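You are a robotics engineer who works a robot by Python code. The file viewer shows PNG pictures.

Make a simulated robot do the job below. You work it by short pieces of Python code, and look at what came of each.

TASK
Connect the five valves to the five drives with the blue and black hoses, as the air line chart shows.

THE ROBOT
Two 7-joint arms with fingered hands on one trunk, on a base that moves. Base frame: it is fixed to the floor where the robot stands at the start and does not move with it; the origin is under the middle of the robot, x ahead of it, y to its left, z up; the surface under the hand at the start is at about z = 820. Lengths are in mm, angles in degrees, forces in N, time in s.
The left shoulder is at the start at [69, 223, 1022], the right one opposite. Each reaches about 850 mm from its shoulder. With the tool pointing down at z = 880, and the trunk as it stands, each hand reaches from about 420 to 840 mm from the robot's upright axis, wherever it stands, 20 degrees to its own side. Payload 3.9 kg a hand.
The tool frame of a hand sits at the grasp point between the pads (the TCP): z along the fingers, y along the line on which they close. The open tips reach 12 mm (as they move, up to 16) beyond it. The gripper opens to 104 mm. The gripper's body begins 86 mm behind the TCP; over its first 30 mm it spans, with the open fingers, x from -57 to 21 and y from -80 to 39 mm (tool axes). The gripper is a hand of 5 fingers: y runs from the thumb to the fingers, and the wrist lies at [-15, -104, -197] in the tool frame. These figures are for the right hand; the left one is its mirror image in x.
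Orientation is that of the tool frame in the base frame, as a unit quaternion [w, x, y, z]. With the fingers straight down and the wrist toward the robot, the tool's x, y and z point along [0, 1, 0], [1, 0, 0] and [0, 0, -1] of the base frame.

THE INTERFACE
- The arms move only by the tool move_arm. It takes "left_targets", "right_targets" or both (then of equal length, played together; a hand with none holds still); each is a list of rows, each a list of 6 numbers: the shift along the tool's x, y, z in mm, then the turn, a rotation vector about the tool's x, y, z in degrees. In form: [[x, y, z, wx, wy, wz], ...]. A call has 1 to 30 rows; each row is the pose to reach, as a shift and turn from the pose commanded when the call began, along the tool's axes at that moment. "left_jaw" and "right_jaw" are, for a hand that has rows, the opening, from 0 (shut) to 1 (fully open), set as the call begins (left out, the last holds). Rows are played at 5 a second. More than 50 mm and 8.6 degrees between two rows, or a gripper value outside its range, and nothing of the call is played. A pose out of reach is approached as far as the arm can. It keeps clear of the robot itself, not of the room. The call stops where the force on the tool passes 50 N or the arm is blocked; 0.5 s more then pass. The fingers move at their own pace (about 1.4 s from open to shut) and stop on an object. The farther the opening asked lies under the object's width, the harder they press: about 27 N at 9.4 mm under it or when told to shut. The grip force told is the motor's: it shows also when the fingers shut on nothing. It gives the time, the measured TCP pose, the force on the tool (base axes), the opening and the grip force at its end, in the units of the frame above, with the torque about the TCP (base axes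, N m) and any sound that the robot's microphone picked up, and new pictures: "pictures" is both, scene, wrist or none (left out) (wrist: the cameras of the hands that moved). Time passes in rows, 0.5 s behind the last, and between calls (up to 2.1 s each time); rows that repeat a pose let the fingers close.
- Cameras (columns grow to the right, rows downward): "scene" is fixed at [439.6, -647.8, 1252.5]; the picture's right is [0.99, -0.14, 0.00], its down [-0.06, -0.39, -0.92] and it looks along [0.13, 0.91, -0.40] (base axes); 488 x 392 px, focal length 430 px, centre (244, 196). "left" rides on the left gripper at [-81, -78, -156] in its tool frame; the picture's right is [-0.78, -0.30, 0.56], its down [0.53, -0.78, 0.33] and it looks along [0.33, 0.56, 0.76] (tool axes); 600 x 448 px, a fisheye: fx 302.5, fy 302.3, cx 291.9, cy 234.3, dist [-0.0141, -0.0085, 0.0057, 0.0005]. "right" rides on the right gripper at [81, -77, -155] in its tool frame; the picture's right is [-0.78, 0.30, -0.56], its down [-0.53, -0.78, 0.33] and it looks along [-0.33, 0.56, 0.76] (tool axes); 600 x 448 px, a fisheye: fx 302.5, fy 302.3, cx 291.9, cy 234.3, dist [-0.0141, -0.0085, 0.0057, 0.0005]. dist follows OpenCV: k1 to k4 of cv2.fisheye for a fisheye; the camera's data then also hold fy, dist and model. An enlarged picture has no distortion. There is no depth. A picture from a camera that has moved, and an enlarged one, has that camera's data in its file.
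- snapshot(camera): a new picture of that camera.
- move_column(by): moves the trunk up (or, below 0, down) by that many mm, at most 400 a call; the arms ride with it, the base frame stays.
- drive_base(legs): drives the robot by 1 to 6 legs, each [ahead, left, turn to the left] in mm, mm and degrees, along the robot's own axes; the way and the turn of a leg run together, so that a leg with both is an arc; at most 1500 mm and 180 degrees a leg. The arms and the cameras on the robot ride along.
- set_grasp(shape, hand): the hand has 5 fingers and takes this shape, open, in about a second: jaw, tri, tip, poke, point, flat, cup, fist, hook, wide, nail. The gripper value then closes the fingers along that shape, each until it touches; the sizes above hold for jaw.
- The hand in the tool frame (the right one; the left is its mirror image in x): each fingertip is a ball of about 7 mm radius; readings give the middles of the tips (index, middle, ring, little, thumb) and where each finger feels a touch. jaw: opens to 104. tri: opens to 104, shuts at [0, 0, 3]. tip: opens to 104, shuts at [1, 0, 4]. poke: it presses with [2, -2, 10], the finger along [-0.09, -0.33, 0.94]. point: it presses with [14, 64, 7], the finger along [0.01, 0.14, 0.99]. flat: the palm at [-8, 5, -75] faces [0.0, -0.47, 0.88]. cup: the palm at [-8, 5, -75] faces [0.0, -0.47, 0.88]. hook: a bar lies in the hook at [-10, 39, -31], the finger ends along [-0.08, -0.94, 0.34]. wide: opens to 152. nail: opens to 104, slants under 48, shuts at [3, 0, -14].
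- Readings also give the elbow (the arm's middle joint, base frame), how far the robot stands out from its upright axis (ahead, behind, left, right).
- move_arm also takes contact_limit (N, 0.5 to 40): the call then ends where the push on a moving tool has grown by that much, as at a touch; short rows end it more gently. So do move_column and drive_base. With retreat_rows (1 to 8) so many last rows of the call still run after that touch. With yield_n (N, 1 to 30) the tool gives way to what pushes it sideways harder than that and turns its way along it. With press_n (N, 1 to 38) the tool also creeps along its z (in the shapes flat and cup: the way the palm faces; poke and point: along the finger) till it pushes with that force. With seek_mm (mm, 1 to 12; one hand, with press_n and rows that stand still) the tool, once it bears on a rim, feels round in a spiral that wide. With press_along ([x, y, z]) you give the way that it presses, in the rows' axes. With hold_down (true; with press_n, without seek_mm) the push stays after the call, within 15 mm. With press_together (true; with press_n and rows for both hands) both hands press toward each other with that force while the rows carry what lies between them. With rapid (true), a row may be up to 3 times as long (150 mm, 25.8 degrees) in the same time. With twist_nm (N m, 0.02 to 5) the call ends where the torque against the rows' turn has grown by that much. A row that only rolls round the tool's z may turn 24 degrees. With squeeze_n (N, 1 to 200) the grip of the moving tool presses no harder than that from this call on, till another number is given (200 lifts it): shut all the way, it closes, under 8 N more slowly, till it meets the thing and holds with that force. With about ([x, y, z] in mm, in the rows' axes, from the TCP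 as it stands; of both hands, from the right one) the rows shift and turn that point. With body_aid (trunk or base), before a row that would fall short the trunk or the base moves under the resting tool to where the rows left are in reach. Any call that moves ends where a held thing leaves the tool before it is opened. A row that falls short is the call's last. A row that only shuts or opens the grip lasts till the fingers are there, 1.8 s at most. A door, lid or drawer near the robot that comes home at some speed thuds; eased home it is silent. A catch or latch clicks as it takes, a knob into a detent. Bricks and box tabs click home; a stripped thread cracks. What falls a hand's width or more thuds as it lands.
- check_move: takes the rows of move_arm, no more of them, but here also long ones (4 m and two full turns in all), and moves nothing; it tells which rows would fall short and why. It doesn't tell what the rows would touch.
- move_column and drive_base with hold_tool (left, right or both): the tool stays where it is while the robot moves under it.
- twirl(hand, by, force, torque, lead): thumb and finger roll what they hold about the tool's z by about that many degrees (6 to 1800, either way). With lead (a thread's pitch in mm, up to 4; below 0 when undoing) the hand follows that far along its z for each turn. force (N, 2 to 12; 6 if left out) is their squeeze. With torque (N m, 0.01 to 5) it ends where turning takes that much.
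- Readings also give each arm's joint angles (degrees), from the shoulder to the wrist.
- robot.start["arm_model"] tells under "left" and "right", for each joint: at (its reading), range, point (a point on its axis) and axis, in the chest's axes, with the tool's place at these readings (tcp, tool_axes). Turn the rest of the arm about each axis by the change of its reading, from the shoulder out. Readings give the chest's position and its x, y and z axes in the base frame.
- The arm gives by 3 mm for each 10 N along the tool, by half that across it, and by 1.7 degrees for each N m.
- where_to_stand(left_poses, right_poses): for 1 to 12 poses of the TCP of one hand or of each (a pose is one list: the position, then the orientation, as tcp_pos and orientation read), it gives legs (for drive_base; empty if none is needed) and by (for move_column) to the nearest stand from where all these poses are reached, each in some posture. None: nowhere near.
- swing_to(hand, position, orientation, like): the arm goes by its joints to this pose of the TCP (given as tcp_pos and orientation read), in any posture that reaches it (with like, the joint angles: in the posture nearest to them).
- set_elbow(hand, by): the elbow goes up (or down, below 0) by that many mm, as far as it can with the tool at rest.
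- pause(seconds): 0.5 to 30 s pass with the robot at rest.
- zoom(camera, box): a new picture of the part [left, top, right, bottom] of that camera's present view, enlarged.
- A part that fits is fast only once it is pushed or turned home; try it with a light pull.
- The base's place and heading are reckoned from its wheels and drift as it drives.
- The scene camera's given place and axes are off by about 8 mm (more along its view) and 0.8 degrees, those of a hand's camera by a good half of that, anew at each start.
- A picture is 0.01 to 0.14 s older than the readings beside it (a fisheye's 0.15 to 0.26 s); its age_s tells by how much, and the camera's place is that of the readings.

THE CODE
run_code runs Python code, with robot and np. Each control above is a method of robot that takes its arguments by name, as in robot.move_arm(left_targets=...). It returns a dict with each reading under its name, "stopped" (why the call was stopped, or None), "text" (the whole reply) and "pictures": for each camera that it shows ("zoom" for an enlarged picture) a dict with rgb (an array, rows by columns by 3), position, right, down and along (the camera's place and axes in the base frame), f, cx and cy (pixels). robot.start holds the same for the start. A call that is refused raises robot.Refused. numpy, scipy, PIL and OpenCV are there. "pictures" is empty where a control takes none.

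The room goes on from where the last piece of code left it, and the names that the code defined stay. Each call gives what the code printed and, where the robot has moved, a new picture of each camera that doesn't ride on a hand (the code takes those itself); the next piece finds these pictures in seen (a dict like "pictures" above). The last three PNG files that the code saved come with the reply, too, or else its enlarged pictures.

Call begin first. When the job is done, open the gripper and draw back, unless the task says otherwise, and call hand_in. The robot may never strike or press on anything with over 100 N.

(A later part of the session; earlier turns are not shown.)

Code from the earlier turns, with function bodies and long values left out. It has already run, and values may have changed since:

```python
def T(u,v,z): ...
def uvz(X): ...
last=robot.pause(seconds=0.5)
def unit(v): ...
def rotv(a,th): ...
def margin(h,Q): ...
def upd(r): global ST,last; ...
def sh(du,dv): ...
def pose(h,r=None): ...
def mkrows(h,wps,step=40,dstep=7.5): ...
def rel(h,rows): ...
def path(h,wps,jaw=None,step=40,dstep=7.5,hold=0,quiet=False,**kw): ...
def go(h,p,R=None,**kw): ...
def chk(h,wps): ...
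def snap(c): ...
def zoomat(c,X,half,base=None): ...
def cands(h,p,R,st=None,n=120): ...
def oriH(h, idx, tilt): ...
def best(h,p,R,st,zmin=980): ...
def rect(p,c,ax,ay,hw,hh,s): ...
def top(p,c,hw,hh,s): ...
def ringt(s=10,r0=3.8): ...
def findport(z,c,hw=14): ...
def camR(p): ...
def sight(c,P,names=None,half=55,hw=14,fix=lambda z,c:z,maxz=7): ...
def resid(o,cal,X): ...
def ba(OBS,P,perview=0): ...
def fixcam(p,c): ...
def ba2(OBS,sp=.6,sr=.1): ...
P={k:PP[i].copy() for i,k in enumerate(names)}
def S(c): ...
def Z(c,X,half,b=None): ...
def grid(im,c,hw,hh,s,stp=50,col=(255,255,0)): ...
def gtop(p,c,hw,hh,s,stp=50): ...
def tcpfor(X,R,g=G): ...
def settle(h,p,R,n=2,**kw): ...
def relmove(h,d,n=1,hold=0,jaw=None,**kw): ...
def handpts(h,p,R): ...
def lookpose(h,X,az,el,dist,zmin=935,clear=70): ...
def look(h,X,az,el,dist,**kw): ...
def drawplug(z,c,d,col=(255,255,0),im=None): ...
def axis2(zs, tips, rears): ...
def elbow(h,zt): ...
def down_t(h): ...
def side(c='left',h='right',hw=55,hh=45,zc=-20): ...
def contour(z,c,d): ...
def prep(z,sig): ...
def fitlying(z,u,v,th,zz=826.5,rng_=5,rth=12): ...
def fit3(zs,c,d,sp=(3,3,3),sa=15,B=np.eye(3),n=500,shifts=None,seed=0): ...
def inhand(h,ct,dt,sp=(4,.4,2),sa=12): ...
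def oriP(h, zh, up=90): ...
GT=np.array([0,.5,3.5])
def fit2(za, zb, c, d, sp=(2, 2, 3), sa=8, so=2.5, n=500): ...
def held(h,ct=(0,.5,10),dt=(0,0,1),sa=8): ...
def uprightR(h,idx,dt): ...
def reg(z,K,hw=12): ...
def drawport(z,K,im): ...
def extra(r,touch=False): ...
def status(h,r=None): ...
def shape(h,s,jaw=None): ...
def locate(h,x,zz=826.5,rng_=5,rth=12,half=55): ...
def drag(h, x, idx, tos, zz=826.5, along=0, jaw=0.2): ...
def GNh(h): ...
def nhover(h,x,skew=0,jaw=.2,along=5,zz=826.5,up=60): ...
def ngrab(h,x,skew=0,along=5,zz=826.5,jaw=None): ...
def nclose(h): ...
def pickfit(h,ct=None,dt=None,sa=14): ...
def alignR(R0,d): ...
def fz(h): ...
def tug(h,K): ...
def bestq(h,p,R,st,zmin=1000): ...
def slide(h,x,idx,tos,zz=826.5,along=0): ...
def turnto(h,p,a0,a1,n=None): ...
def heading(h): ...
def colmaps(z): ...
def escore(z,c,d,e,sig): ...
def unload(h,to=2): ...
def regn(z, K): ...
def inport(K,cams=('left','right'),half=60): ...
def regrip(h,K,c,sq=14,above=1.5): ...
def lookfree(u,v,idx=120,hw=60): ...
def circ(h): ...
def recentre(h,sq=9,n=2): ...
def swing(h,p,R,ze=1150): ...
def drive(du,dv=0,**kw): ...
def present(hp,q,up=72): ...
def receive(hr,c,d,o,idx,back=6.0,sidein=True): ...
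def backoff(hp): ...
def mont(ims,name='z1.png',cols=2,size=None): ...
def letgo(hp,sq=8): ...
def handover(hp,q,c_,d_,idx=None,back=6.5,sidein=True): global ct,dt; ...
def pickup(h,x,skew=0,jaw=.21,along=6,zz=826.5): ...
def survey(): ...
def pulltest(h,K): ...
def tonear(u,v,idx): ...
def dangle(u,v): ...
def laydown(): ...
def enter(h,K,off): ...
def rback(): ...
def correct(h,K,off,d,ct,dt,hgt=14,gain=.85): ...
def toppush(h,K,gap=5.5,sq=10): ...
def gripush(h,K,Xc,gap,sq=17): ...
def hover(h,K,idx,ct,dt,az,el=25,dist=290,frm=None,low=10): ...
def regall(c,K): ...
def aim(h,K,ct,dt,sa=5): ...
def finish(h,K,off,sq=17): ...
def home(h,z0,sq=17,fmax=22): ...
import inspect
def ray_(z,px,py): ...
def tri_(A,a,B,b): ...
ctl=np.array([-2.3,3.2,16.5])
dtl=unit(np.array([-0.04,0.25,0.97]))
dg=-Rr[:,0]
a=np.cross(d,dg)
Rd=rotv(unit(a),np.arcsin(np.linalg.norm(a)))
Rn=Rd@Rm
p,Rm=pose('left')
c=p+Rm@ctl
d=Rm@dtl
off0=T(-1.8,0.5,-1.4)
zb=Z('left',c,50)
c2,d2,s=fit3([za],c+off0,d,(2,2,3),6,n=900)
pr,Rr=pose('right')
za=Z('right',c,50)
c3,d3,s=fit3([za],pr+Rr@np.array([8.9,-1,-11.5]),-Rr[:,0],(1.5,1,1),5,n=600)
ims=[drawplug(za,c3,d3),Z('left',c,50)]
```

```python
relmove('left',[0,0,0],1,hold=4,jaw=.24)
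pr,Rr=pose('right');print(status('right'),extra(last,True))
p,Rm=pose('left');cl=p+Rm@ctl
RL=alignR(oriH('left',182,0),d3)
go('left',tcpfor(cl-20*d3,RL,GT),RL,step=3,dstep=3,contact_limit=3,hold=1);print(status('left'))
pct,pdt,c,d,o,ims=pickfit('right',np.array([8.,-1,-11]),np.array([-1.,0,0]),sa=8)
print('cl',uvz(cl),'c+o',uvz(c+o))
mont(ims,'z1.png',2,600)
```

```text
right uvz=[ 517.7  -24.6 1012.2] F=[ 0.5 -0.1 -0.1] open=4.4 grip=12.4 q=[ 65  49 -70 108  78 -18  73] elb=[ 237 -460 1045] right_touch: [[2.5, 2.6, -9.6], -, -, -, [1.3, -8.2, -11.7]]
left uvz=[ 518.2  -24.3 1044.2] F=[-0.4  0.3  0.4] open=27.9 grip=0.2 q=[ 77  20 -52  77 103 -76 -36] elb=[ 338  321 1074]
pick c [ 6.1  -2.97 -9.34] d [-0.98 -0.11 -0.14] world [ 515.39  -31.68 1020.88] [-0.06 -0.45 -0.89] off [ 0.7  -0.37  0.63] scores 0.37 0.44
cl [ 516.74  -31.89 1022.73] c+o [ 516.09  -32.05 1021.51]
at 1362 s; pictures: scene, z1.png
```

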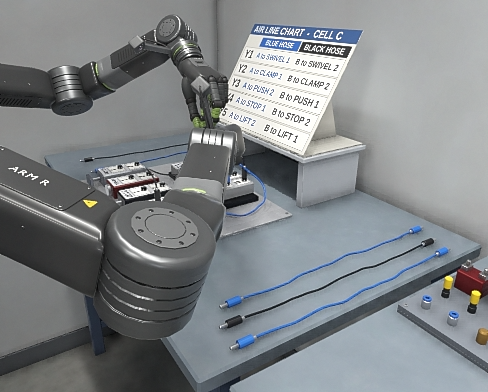

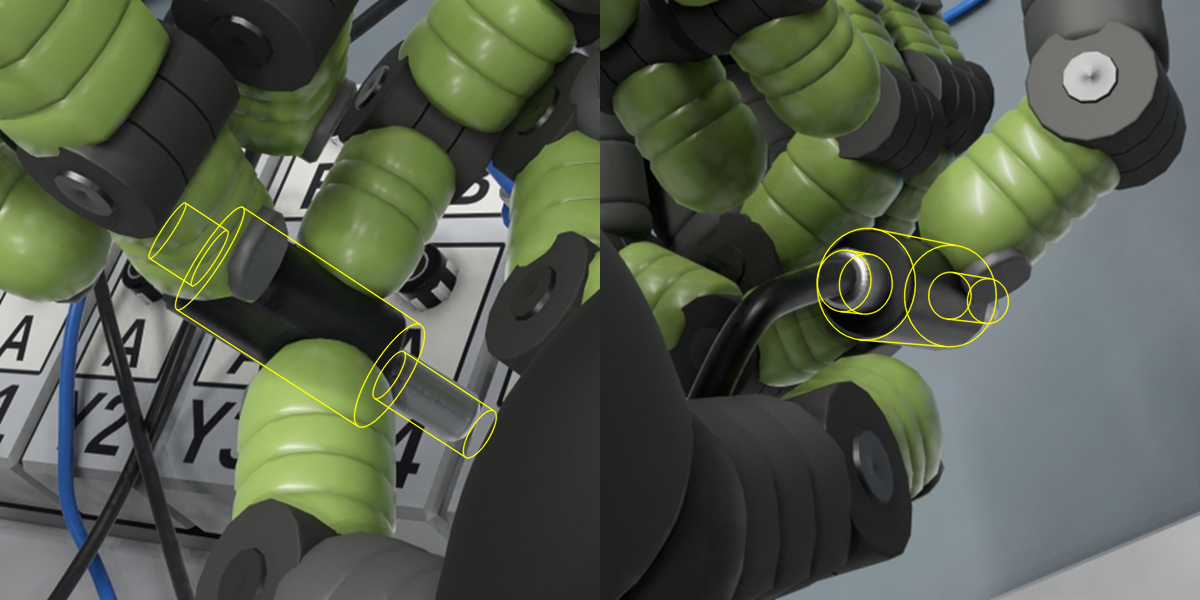

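```python
dd=unit(d+T(0,-.03,0));RL=alignR(oriH('left',182,0),dd)
Xg=c+o-1.2*dd-5.0*dd
go('left',tcpfor(Xg,RL,GT),RL,step=3,contact_limit=3.5);print(status('left'),extra(last,True))
relmove('left',[0,0,0],1,hold=6,jaw=0,squeeze_n=9)
print(circ('left'),status('left'),extra(last,True),status('right'))
mont([Z('right',c,50),Z('left',c,50)],'z1.png',2,600)
```

```text
left uvz=[ 517.   -27.3 1031.3] F=[0.3 0.1 0.3] open=27.9 grip=0.0 q=[ 69  22 -47  80 106 -70 -42] elb=[ 319  332 1038] right_touch: [[2.1, 1.9, -10.2], -, -, -, [1.0, -8.9, -10.8]]
(array([0.08, 1.31]), np.float64(12.007313830852942)) left uvz=[ 516.3  -26.7 1031.5] F=[-0.3 -0.3  0.4] open=8.9 grip=9.4 q=[ 69  22 -47  80 106 -70 -42] elb=[ 319  332 1038] left_touch: [[-4.7, 4.9, 4.8], [8.9, 6.5, 8.0], -, -, [-0.5, -4.9, 2.0]] | right_touch: [[3.7, 5.2, -12.4], -, -, -, [1.4, -8.2, -11.3]] right uvz=[ 517.6  -24.1 1012.1] F=[ 0.4  0.4 -0. ] open=4.6 grip=12.2 q=[ 65  49 -70 108  78 -18  73] elb=[ 237 -460 1045]
at 1366 s; pictures: scene, z1.png
```

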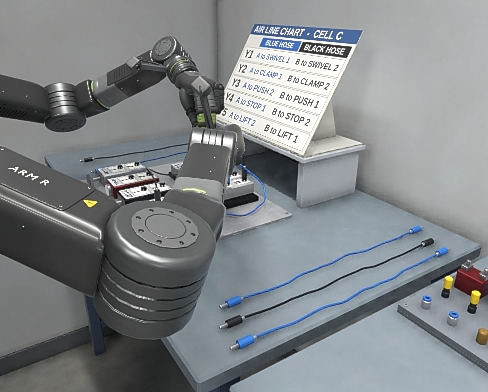

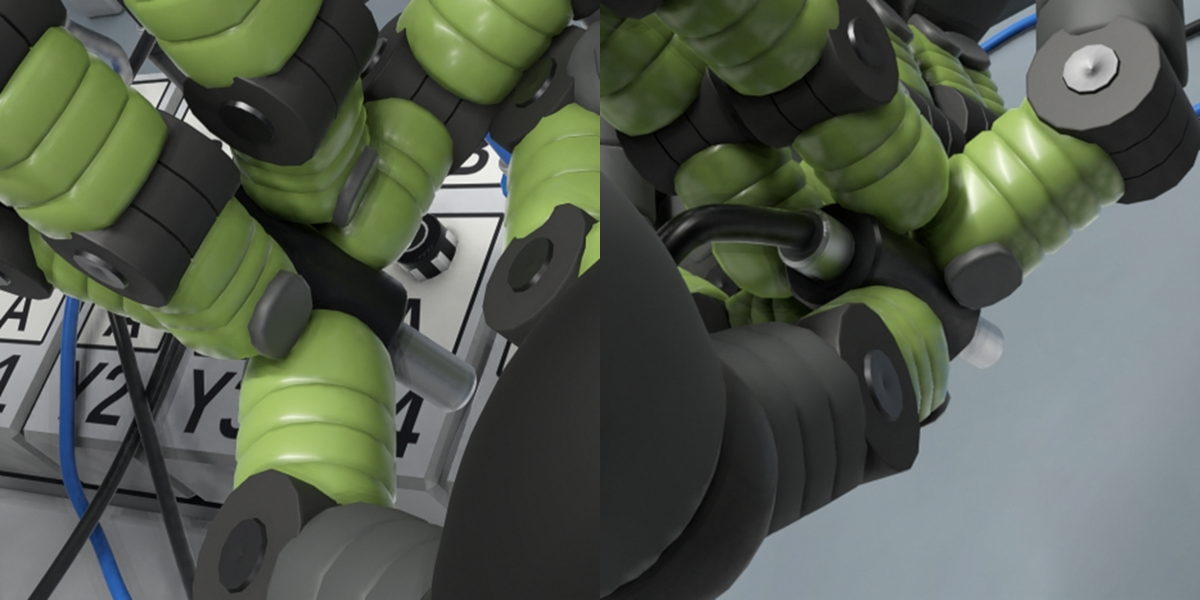

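```python
ct,dt,ims=letgo('right')
mont(ims,'z1.png',2,600)
```

```text
left uvz=[ 516.4  -26.8 1031.3] F=[ 0.  -0.1 -0.4] open=7.0 grip=5.9 q=[ 69  22 -47  80 106 -70 -42] elb=[ 319  332 1038] left_touch: [[-4.2, 3.6, 2.9], [6.3, 4.4, 3.6], -, -, [-1.1, -4.9, 3.1]] circ [0.1 0.2] 11.6
held c [ 0.75 -1.39 11.48] d [0.01 0.11 0.99] tip [ 0.99  1.23 35.84] off [-0.36  1.15  1.38] scores 0.38 0.53
at 1370 s; pictures: scene, z1.png
```

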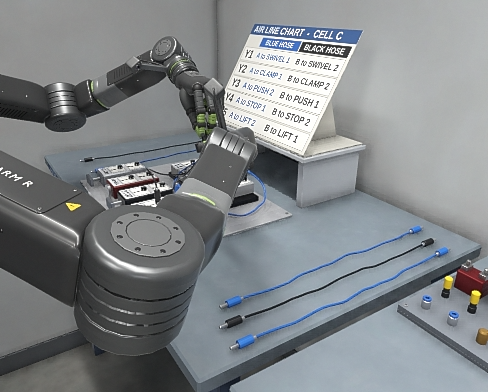

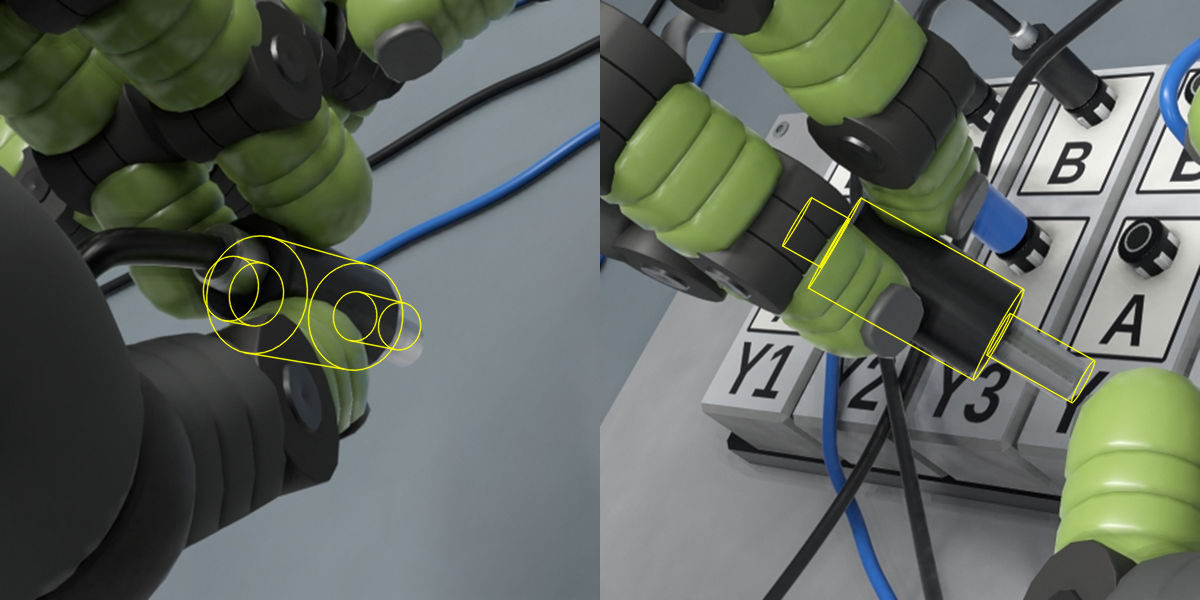

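```python
ct,dt,i0=held('left',(0.2,0,10.5),(0.03,-.06,1),sa=4)
backoff('right')
K='CLAMP2';print(uvz(P[K]))
RL=uprightR('left',185,dt)
print(chk('left',P[K]-RL@(ct+24.5*dt),RL) if False else '')
mont(i0,'z1.png',2,500)
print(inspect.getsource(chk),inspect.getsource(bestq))
```

```text
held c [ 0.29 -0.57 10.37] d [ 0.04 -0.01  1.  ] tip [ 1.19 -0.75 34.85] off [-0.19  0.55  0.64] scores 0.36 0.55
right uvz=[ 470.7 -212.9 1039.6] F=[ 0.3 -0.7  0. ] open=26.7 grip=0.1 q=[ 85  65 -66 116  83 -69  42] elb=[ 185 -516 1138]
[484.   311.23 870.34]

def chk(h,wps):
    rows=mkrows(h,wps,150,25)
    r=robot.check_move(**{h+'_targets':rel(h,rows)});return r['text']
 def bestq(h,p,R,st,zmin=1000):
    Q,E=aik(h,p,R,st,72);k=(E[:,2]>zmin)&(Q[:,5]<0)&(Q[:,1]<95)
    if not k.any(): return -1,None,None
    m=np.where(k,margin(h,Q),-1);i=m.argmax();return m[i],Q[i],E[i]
at 1373 s; pictures: scene, z1.png
```

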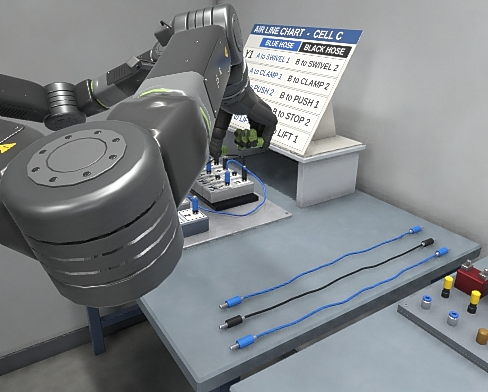

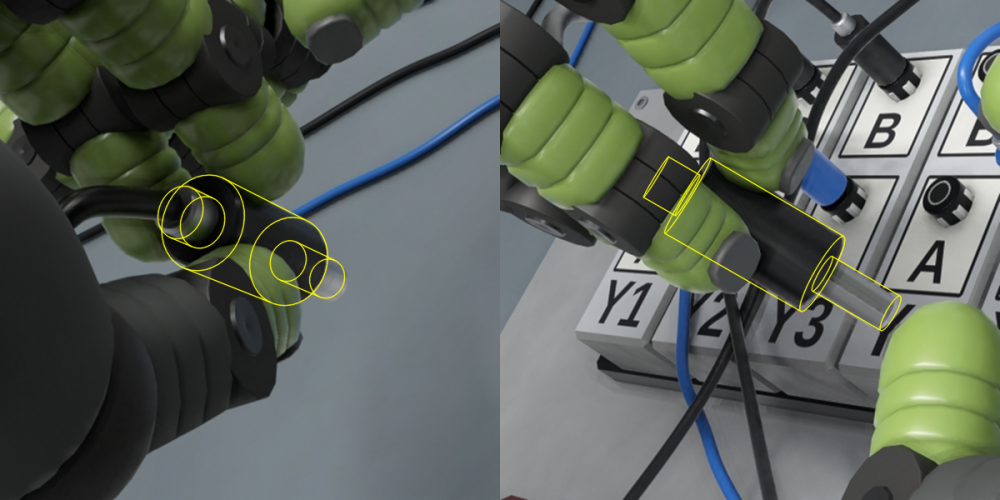

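```python
for i in (165,175,185,195,205):
    RL=uprightR('left',i,dt);print(i,bestq('left',P[K]-RL@(ct+24.5*dt),RL,ST)[0].round(1),end='; ')
RL=uprightR('left',185,dt)
path('left',[(T(490,120,1040),RL),(T(475,260,1030),RL)],step=14);print(status('left'))
off,d,ct2,dt2,ims=hover('left',K,185,ct,dt,250,el=25)
mont(ims+[S('right'),S('left')],'z1.png',2,500)
```

```text
165 31.8; 175 36.5; 185 41.2; 195 45.3; 205 51.7; left uvz=[ 476.1  261.4 1027.4] F=[ 0.2 -1.   0.2] open=7.1 grip=5.0 q=[ 74  53 -47  87 108 -95 -49] elb=[ 232  473 1095]
left uvz=[485.5 309.4 921.9] F=[-0.3  0.9 -0.1] open=7.1 grip=5.3 q=[ 62  56 -49  81 106 -88 -64] elb=[ 207  485 1065] [0.  0.3]
right uvz=[ 561.   152.2 1000.4] F=[0.1 0.6 0.1] open=26.7 grip=0.0 q=[ 68  18 -75  95   9 -20  32] elb=[ 324 -309 1021]
aim tip off [-0.1  -0.66 17.01] own [-1.12  0.29 17.01] tilt [-4.08 -3.2 ] port [-0.4  -0.93] [0.51 5.43] sc 0.95 0.89 0.42 0.49
at 1387 s; pictures: scene, z1.png
```

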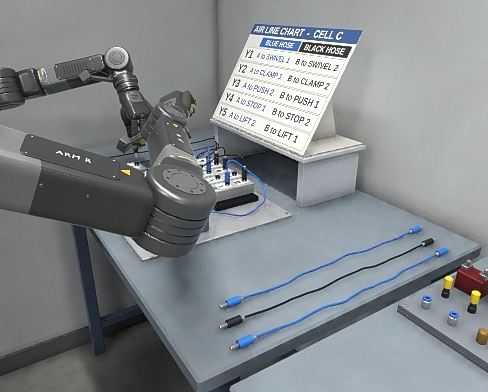

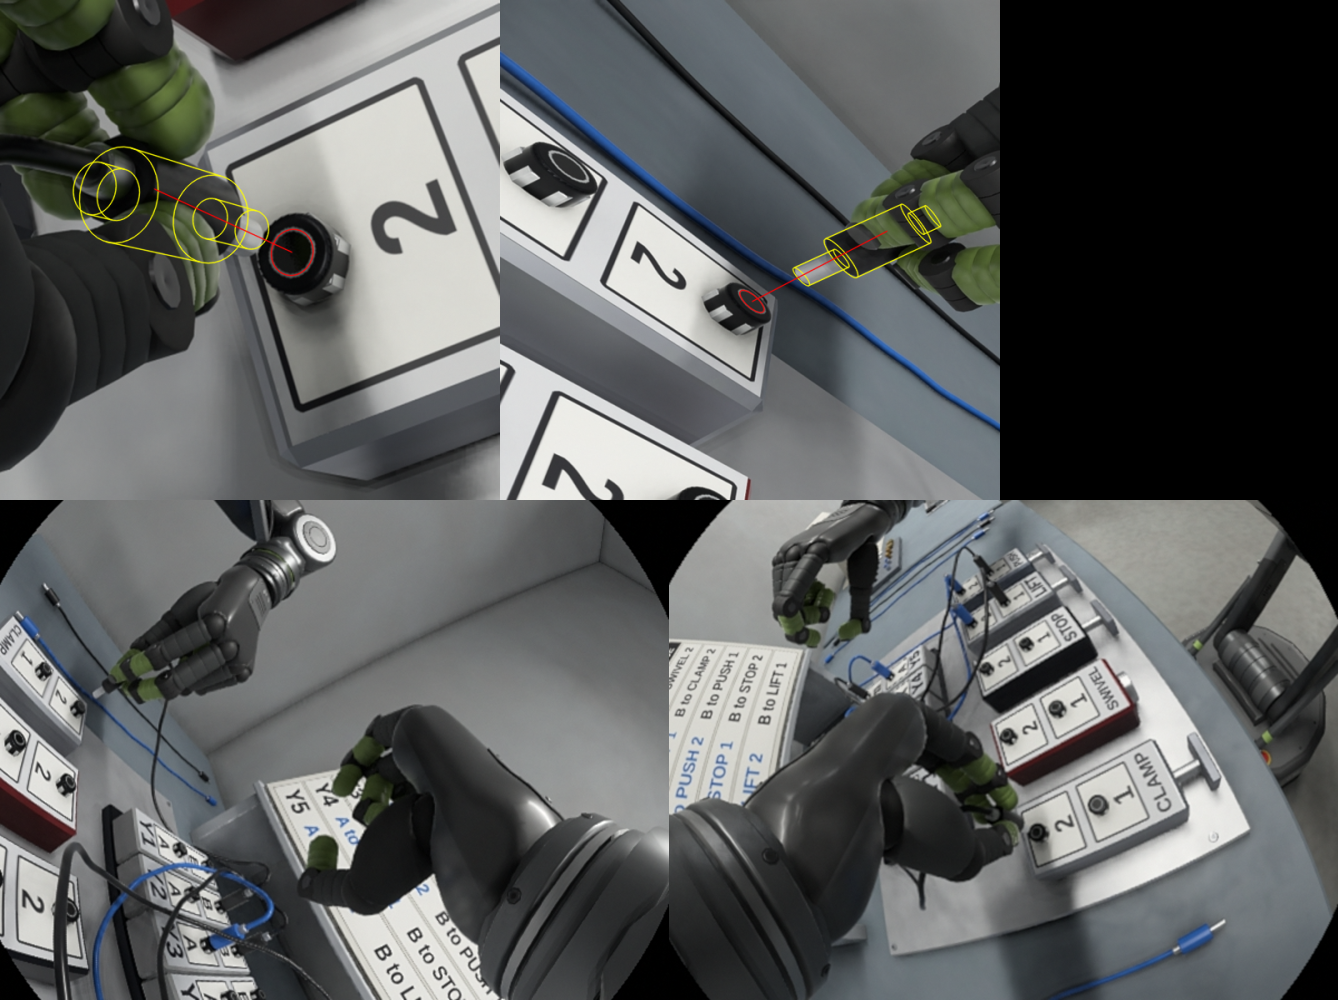

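```python
off,d,ct2,dt2,ims=correct('left',K,off,d,ct2,dt2,hgt=13,gain=.6)
if np.linalg.norm(off[:2])<3.5:
    ok,z0,i2=finish('left',K,off);ims+=i2;print(ok)
mont(ims,'z1.png',2,500)
```

```text
aim tip off [-0.69 -1.45 13.2 ] own [-1.02 -1.19 13.2 ] tilt [-3.4  -4.38] port [-0.61 -1.18] [-0.02  0.51] sc -2.00 0.95 0.45 0.50
enter 2.1:0.0 2.9:2.7 5.7:4.6 7.5:4.9 7.8:5.8 8.1:8.3 [ 0.2 -0.1  8.3] [0.7 1. ]
unloaded [-0.03  0.86  1.83] 5.4
  circ [-0.2  0.4] 11.6 5.7
left uvz=[483.3 310.7 893.1] F=[0.2 0.3 0.1] open=5.7 grip=4.7 q=[ 60  57 -50  83 105 -83 -66] elb=[ 194  492 1056] left_touch: [[-5.3, 5.1, 3.8], [5.1, 3.6, 2.9], -, -, [0.1, -4.4, 3.0]]
   >> heard: snap
home 4.8:4.0(2) 6.4:6.6(1) 7.8:9.3(1) 7.5:13.3(1) 9.0:14.7(1) 11.6:10.5(1)
snap True
tug [ 0.3 -0.7 -3.3] rise 3.0 3.5
left uvz=[483.7 312.  996.3] F=[ 1.2 -0.1 -0.2] open=21.8 grip=0.0 q=[ 71  57 -48  83 108 -94 -59] elb=[ 213  489 1092]
True
at 1418 s; pictures: scene, z1.png
```

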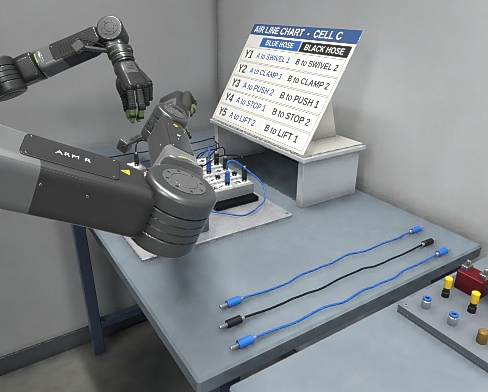

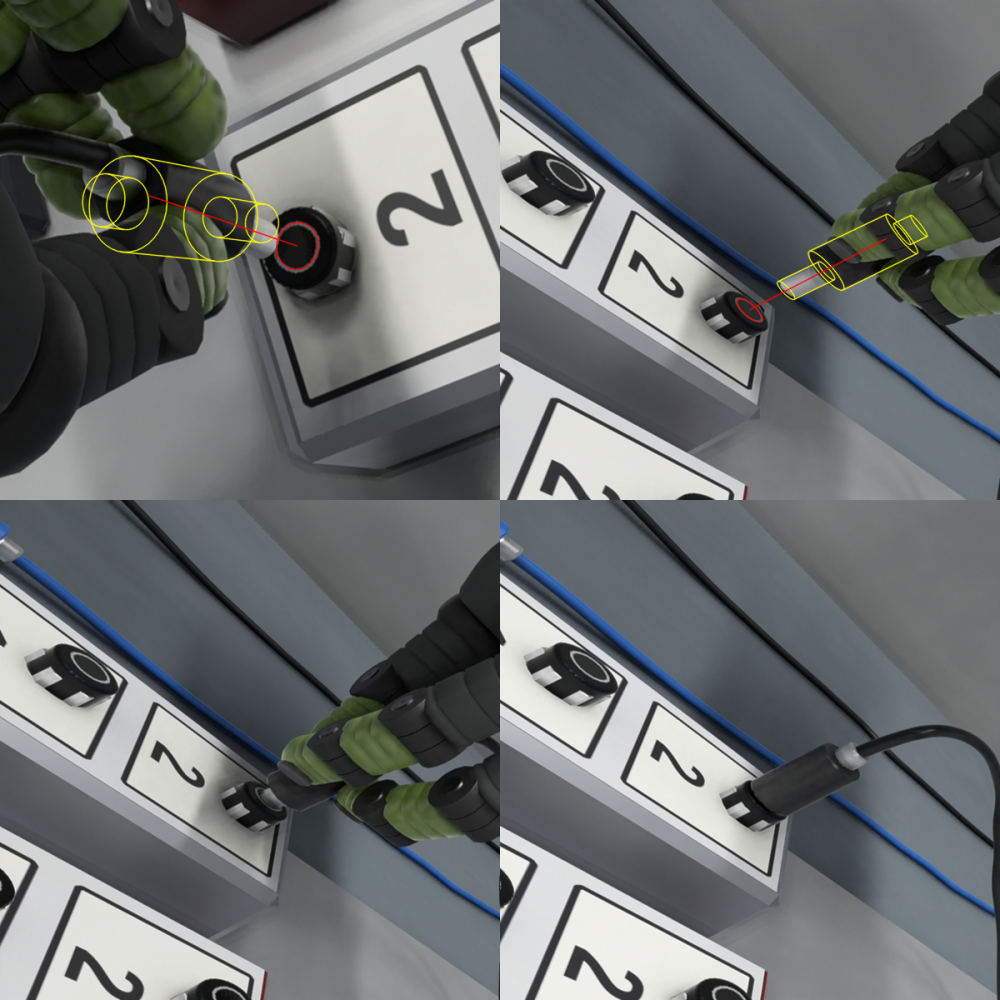

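```python
go('left',T(500,300,1100),oriH('left',205,0))
rback()
im=survey()
mont([im],'z1.png',1,900)
```

```text
right uvz=[ 501.5 -171.7 1052.1] F=[-0.2  0.3 -0.3] open=26.7 grip=0.0 q=[ 92  49 -70 113  67 -86  52] elb=[ 261 -461 1153]
at 1426 s; pictures: scene, z1.png
```

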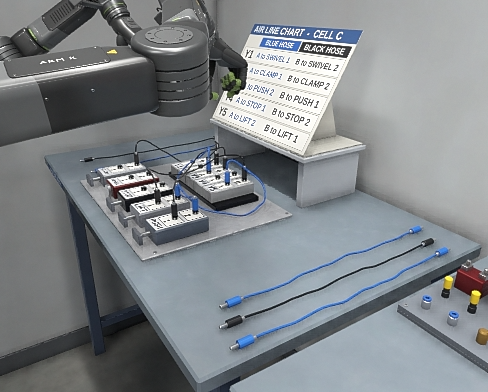

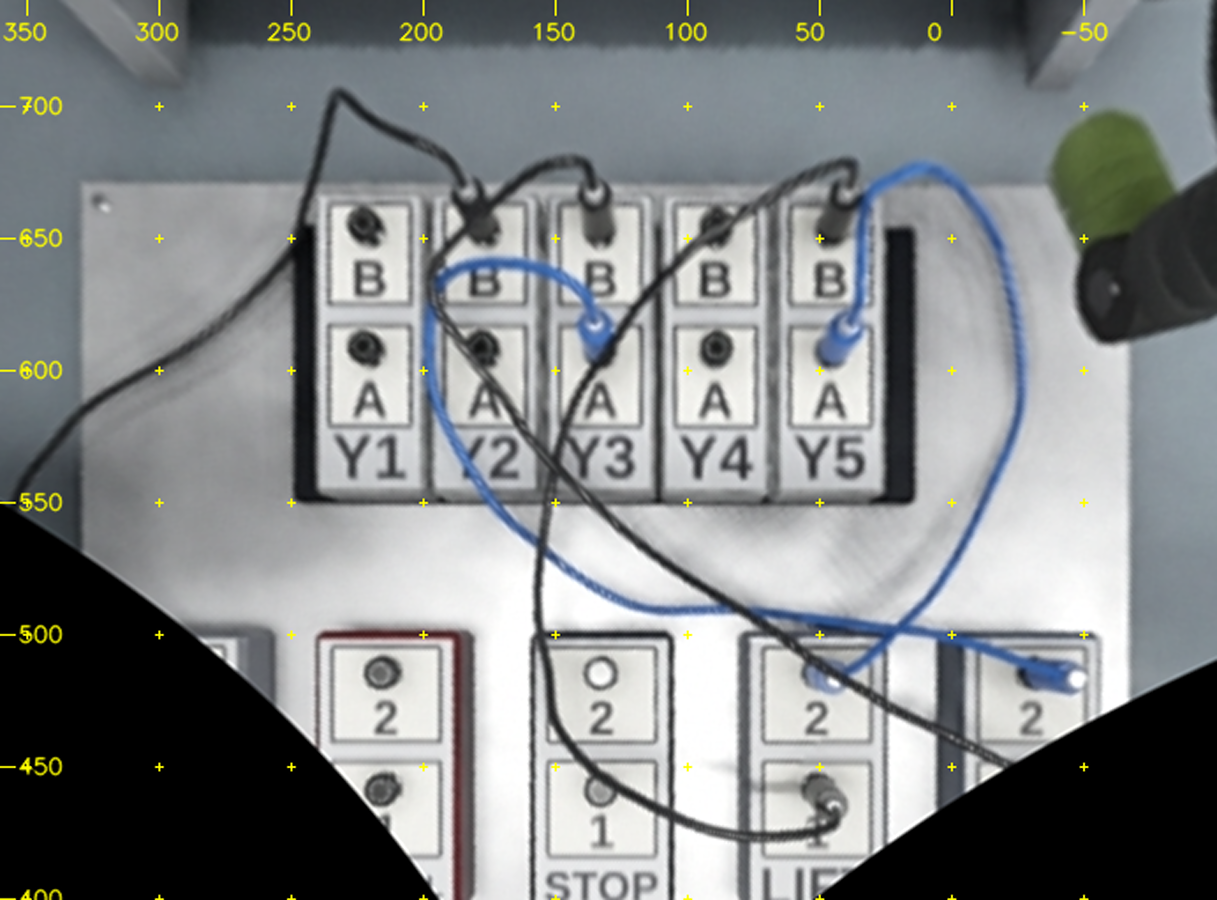

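```python
X=P['Y2A']+[0,0,15]
za=Z('right',X,70)
go('left',T(560,270,1060),oriH('left',205,0))
zb=Z('left',X,70)
print(uvz(za['position']),uvz(zb['position']))
mont([drawport(za,'Y2A'),drawport(zb,'Y2A')],'z1.png',2,600)
```

```text
[ 504.41  108.72 1234.3 ] [ 453.82  312.5  1217.57]
Traceback (most recent call last):
  File "code146", line 6, in <module>
    mont([drawport(za,'Y2A'),drawport(zb,'Y2A')],'z1.png',2,600)
          ~~~~~~~~^^^^^^^^^^
TypeError: drawport() missing 1 required positional argument: 'im'
at 1427 s; pictures: scene, 1777_zoom.png, 1780_zoom.png
```

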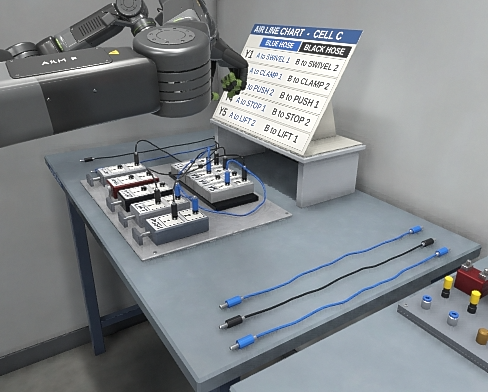

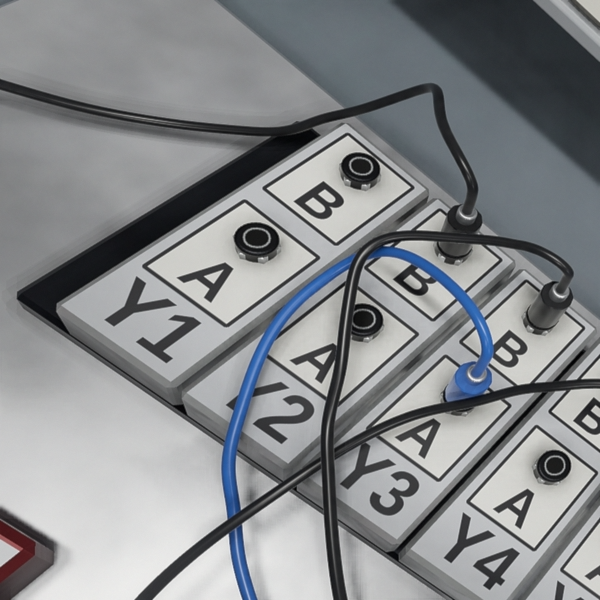

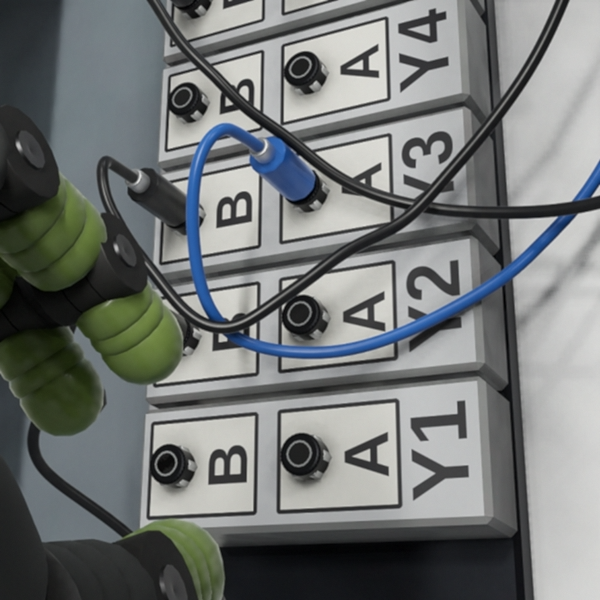

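```python
go('left',T(500,300,1100),oriH('left',205,0))
path('right',[(T(480,-120,1060),oriH('right',110,0)),(T(450,-260,1000),oriH('right',140,0)),(T(425,-295,940),oriH('right',180,0))]);print(status('right'))
COL='blue'
x,s,im=locate('right',(422,-295,180),826.5,8,12)
mont([im,S('right')],'z1.png',2,500)
```

```text
right uvz=[ 425.9 -292.2  938.6] F=[ 0.8  0.8 -1.4] open=26.7 grip=0.1 q=[ 70  68 -64  98 116 -79 -64] elb=[ 164 -521 1108]
plug [ 419.1 -298.   180.1] score 0.62
at 1432 s; pictures: scene, z1.png
```

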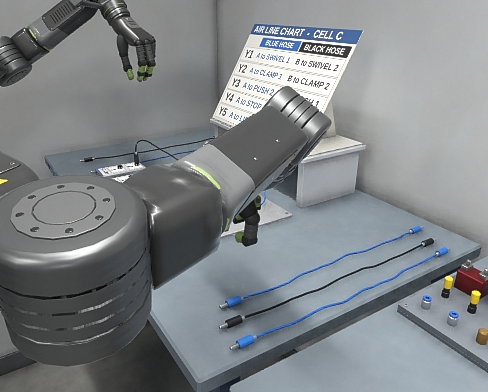

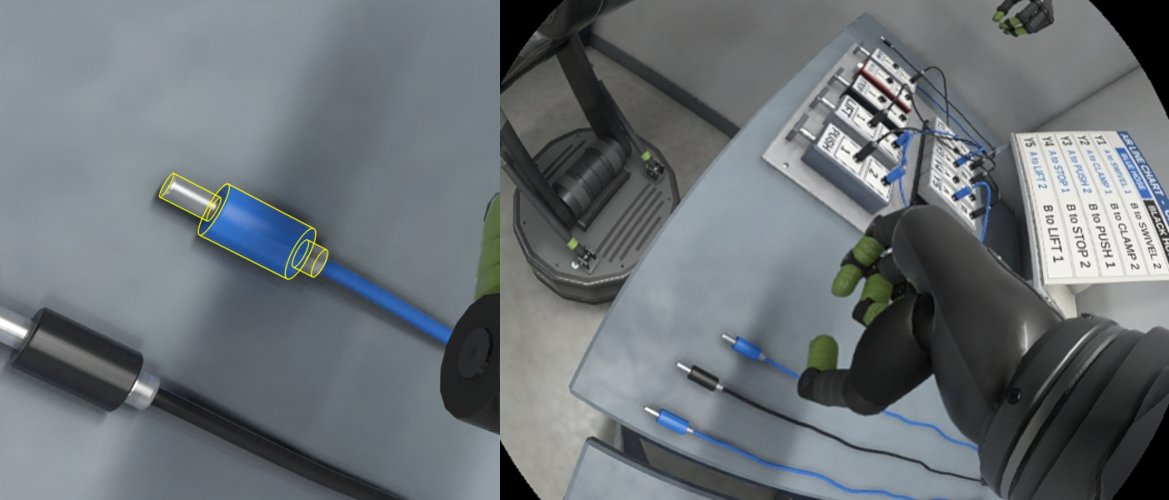

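```python
im=slide('right',x,180,[(x[0]+3,x[1]+35,190)])
x,s,im2=locate('right',(x[0]+3,x[1]+35,185),826.5,8,15)
mont([im,im2],'z1.png',2,450)
```

```text
plug [ 419.8 -296.7  180.7] score 0.49
right uvz=[ 421.2 -298.1  833.5] F=[ 0.2 -0.3  1.7] open=6.7 grip=0.0 q=[ 61  67 -69  95 113 -68 -73] elb=[ 162 -515 1080]
right uvz=[ 421.6 -260.6  832.7] F=[-0.5 -0.3  1.7] open=9.8 grip=4.8 q=[ 63  61 -70  94 111 -72 -76] elb=[ 189 -498 1068]
plug [ 419.2 -261.   183.2] score 0.66
at 1448 s; pictures: scene, z1.png
```

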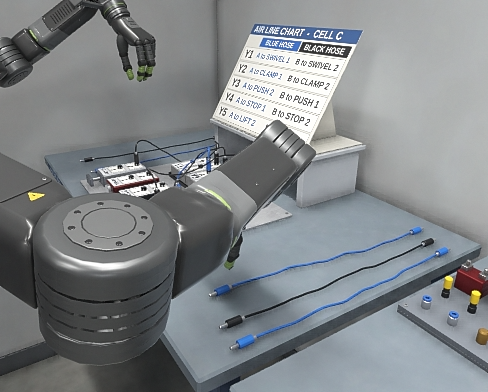

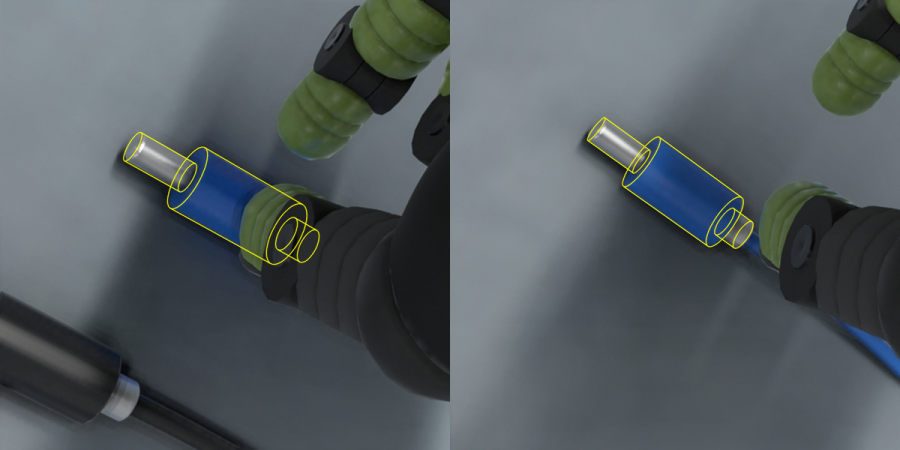

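```python
u,v=x[0],x[1]
go('right',T(440,-250,980),oriH('right',140,0))
tonear(u-5,v,14)
c_,d_,ims=pickup('right',x,skew=10,jaw=.19,along=6)
mont(ims,'z1.png',2,450)
```

```text
right uvz=[ 419.  -261.5  924.5] F=[ 0.1  0.4 -0.1] open=16.8 grip=0.0 q=[ 108   44 -113  120   74 -106  149] elb=[ 274 -438 1206]
right uvz=[ 412.2 -263.   833.8] F=[-0.8  0.6 -0.1] open=19.8 grip=0.1 q=[  98   42 -119  117   65 -100  156] elb=[ 293 -427 1160]
plug [ 420.9 -262.5  183.2] score 0.59
plug [ 421.4 -258.7  183.1] score 0.48
   >> stopped in row 12 (right hand): contact
right uvz=[ 411.7 -259.3  813.1] F=[0.7 0.8 1. ] open=19.7 grip=0.1 q=[  95   40 -120  115   63  -97  157] elb=[ 294 -420 1150] STOP right_touch: [-, -, -, -, [2.1, -17.6, -6.9]] | stopped in row 12 (right hand): contact
right uvz=[ 411.5 -259.4  812.6] F=[-0.7 -0.4  2.6] open=9.1 grip=5.1 q=[  95   40 -120  115   63  -97  157] elb=[ 294 -420 1150] right_touch: [[6.3, 9.0, -10.1], -, -, -, [1.9, -7.3, -14.6]]
right uvz=[ 411.1 -260.5  820.1] F=[-0.2 -0.  -0.2] open=5.8 grip=12.6 q=[  96   41 -120  116   64  -98  157] elb=[ 293 -425 1156] right_touch: [[4.6, 4.9, -13.7], -, -, -, [2.9, -6.7, -14.8]]
inhand [  7.93  -1.32 -10.68] [-0.99  0.1   0.01] 0.27
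at 1471 s; pictures: scene, z1.png
```

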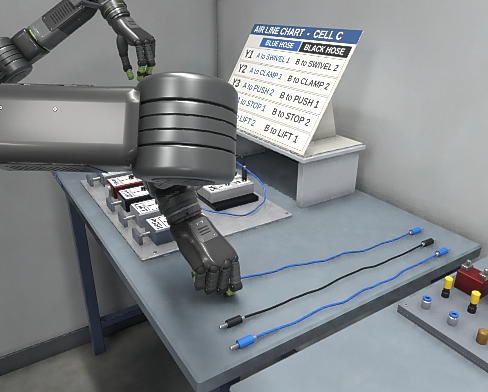

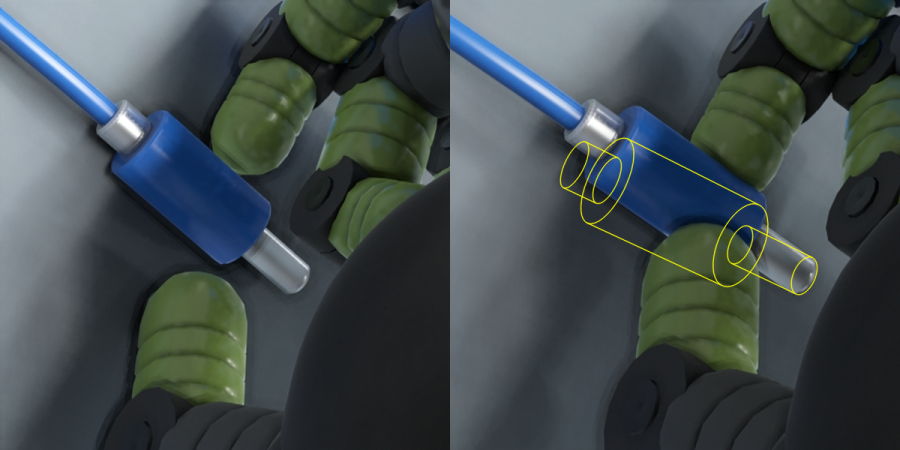

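```python
dangle(u-5,v)
upd(robot.pause(seconds=3))
p0,R=pose('right')
sc1=S('scene')
go('right',p0+T(-30,-5,0),R,step=4,hold=4)
laydown();print(status('right'))
mont([sc1,S('scene'),Z('right',pose('right')[0]+pose('right')[1]@np.array([8,-1,-11.]),55)],'z1.png',3,400)
```

```text
right uvz=[ 588.3 -275.6 1294. ] F=[ 0.1 -0.2  0. ] open=5.8 grip=13.4 q=[133  35 -96  60  92 -89  30] elb=[ 251 -391 1334]
right uvz=[ 549.  -169.3 1195.3] F=[0.1 0.1 0.2] open=5.9 grip=12.7 q=[129  37 -97  90  87 -84  57] elb=[ 258 -403 1312]
at 1493 s; pictures: scene, z1.png
```

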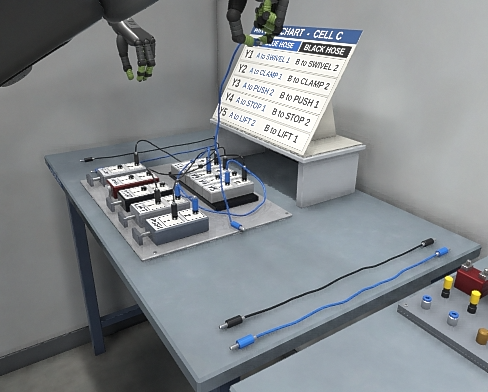

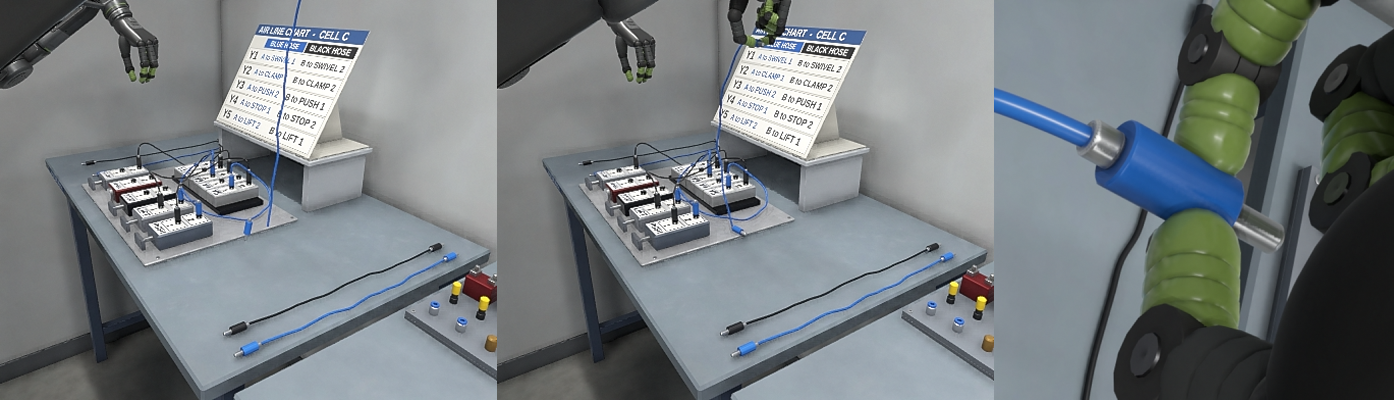

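```python
z1=robot.zoom(camera='scene',box=[190,160,290,250])['pictures']['zoom']
b=S('right')
mont([z1,gtop(b,T(560,-90,830),130,130,2.2)],'z1.png',2,550)
```

```text
at 1493 s; pictures: z1.png
```

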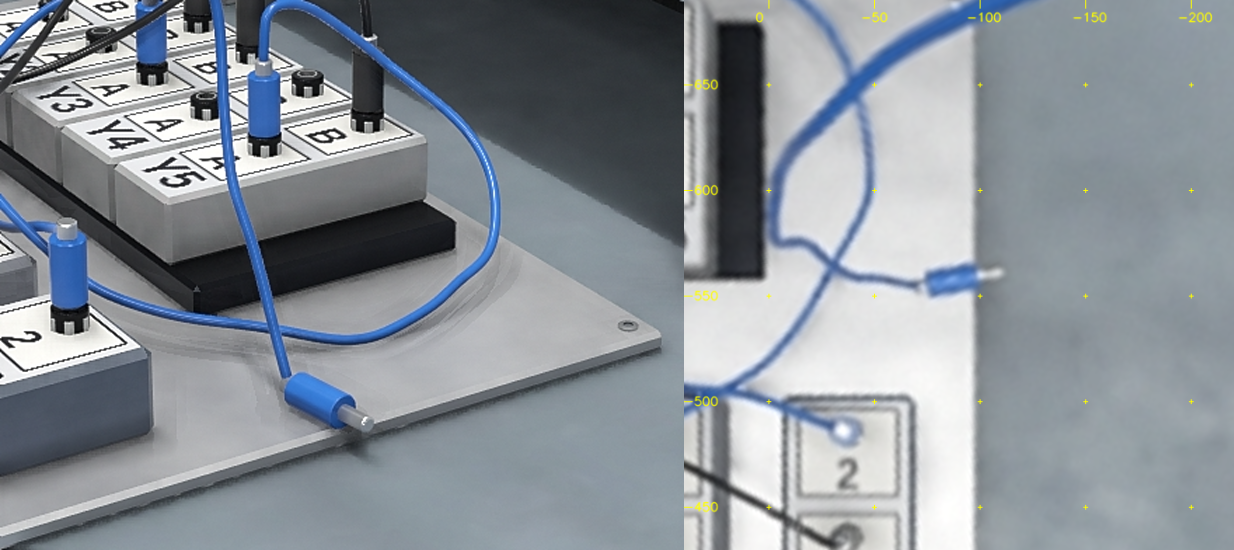

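```python
q=T(520,70,1020)
go('left',T(500,240,1090),oriH('left',200,0),jaw=.25)
ok=present('right',q)
go('left',q+T(-15,125,70),oriH('left',200,0),jaw=.25)
pct,pdt,c,d,o,ims=pickfit('right',np.array([8.,-.7,-11]),np.array([-1.,0,0]),sa=10)
mont(ims,'z1.png',2,500)
```

```text
right uvz=[ 518.1   67.4 1017.9] F=[1.2 0.7 1.3] open=5.8 grip=12.7 q=[ 75  37 -81 105  42 -19 114] elb=[ 293 -407 1066]
pick c [10.65 -2.12 -8.97] d [-1.    0.05 -0.03] world [ 516.07   62.04 1031.13] [ 0.07 -0.33 -0.94] off [-0.67 -0.1  -0.26] scores 0.57 0.16
at 1499 s; pictures: scene, z1.png
```

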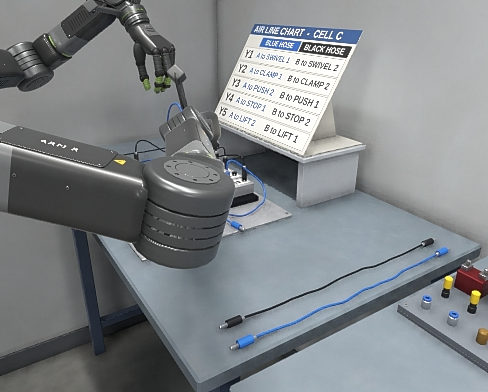

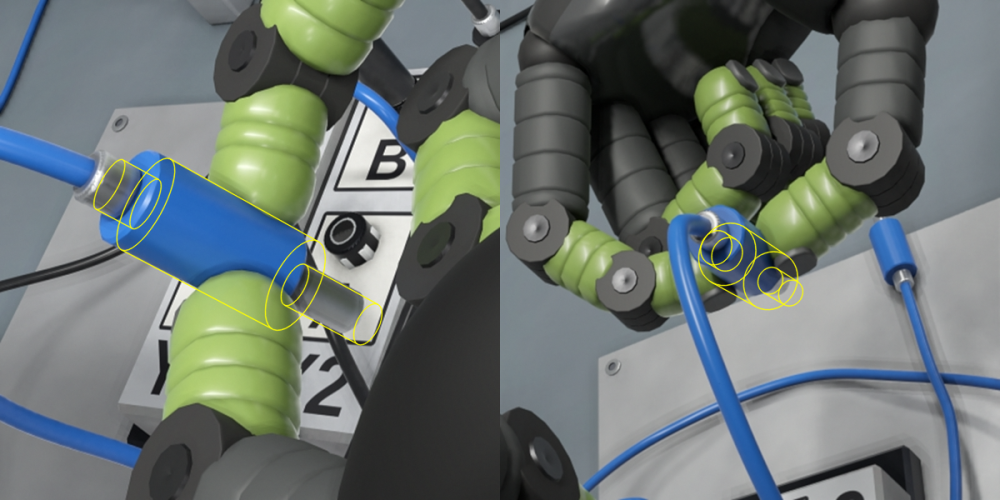

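```python
pct,pdt,c,d,o,ims=pickfit('right',np.array([12.5,-1.2,-11.5]),np.array([-1.,0,0]),sa=8)
mont(ims,'z1.png',2,500)
```

```text
pick c [13.48 -2.55 -9.83] d [-1.    0.06  0.  ] world [ 515.65   62.07 1034.1 ] [ 0.08 -0.3  -0.95] off [-0.05 -1.68  1.46] scores 0.71 0.37
at 1499 s; pictures: z1.png
```

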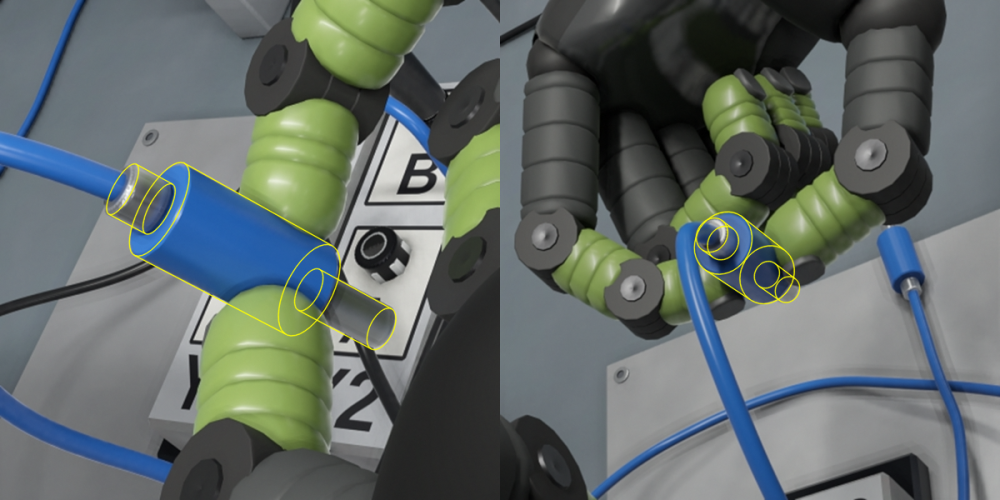

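```python
ok,ims=receive('left',c,d,o,182,5.0,True);print(ok)
if ok:
    ct,dt,i3=letgo('right');ims+=i3
mont(ims,'z1.png',2,450)
```

```text
left uvz=[ 513.7   70.6 1066.6] F=[ 0.5 -0.9 -0.1] open=28.0 grip=0.0 q=[ 74  34 -46  88 104 -77 -41] elb=[ 303  389 1072]
recv fit [-0.95 -1.   -0.36] [-0.04 -0.36 -0.93] 0.36 picker view [ 0.07 -0.33 -0.94] 0.66
  circ [-0.8  1.9] 12.1 6.3
left uvz=[ 514.6   62.6 1041.5] F=[ 0.6 -0.7  0.9] open=6.3 grip=8.9 q=[ 71  33 -46  89 103 -75 -42] elb=[ 297  391 1060] left_touch: [[-10.1, 8.0, 9.1], [6.4, 5.8, 5.7], -, -, [-0.5, -3.5, 2.8]] | right_touch: [[8.1, 5.3, -14.1], -, -, -, [5.7, -9.1, -16.1]]
True
left uvz=[ 513.4   63.1 1041. ] F=[ 0.   0.1 -0.4] open=5.9 grip=5.7 q=[ 71  33 -46  89 103 -75 -42] elb=[ 297  391 1060] left_touch: [[-5.5, 5.4, 3.1], [4.2, 6.0, 4.4], -, -, [-0.9, -5.7, 3.0]] circ [-0.7  1. ] 11.2
held c [-0.74  1.13  8.32] d [ 0.01 -0.06  1.  ] tip [-0.47 -0.45 32.77] off [1.59 0.74 1.76] scores 0.40 0.40
at 1517 s; pictures: scene, z1.png
```

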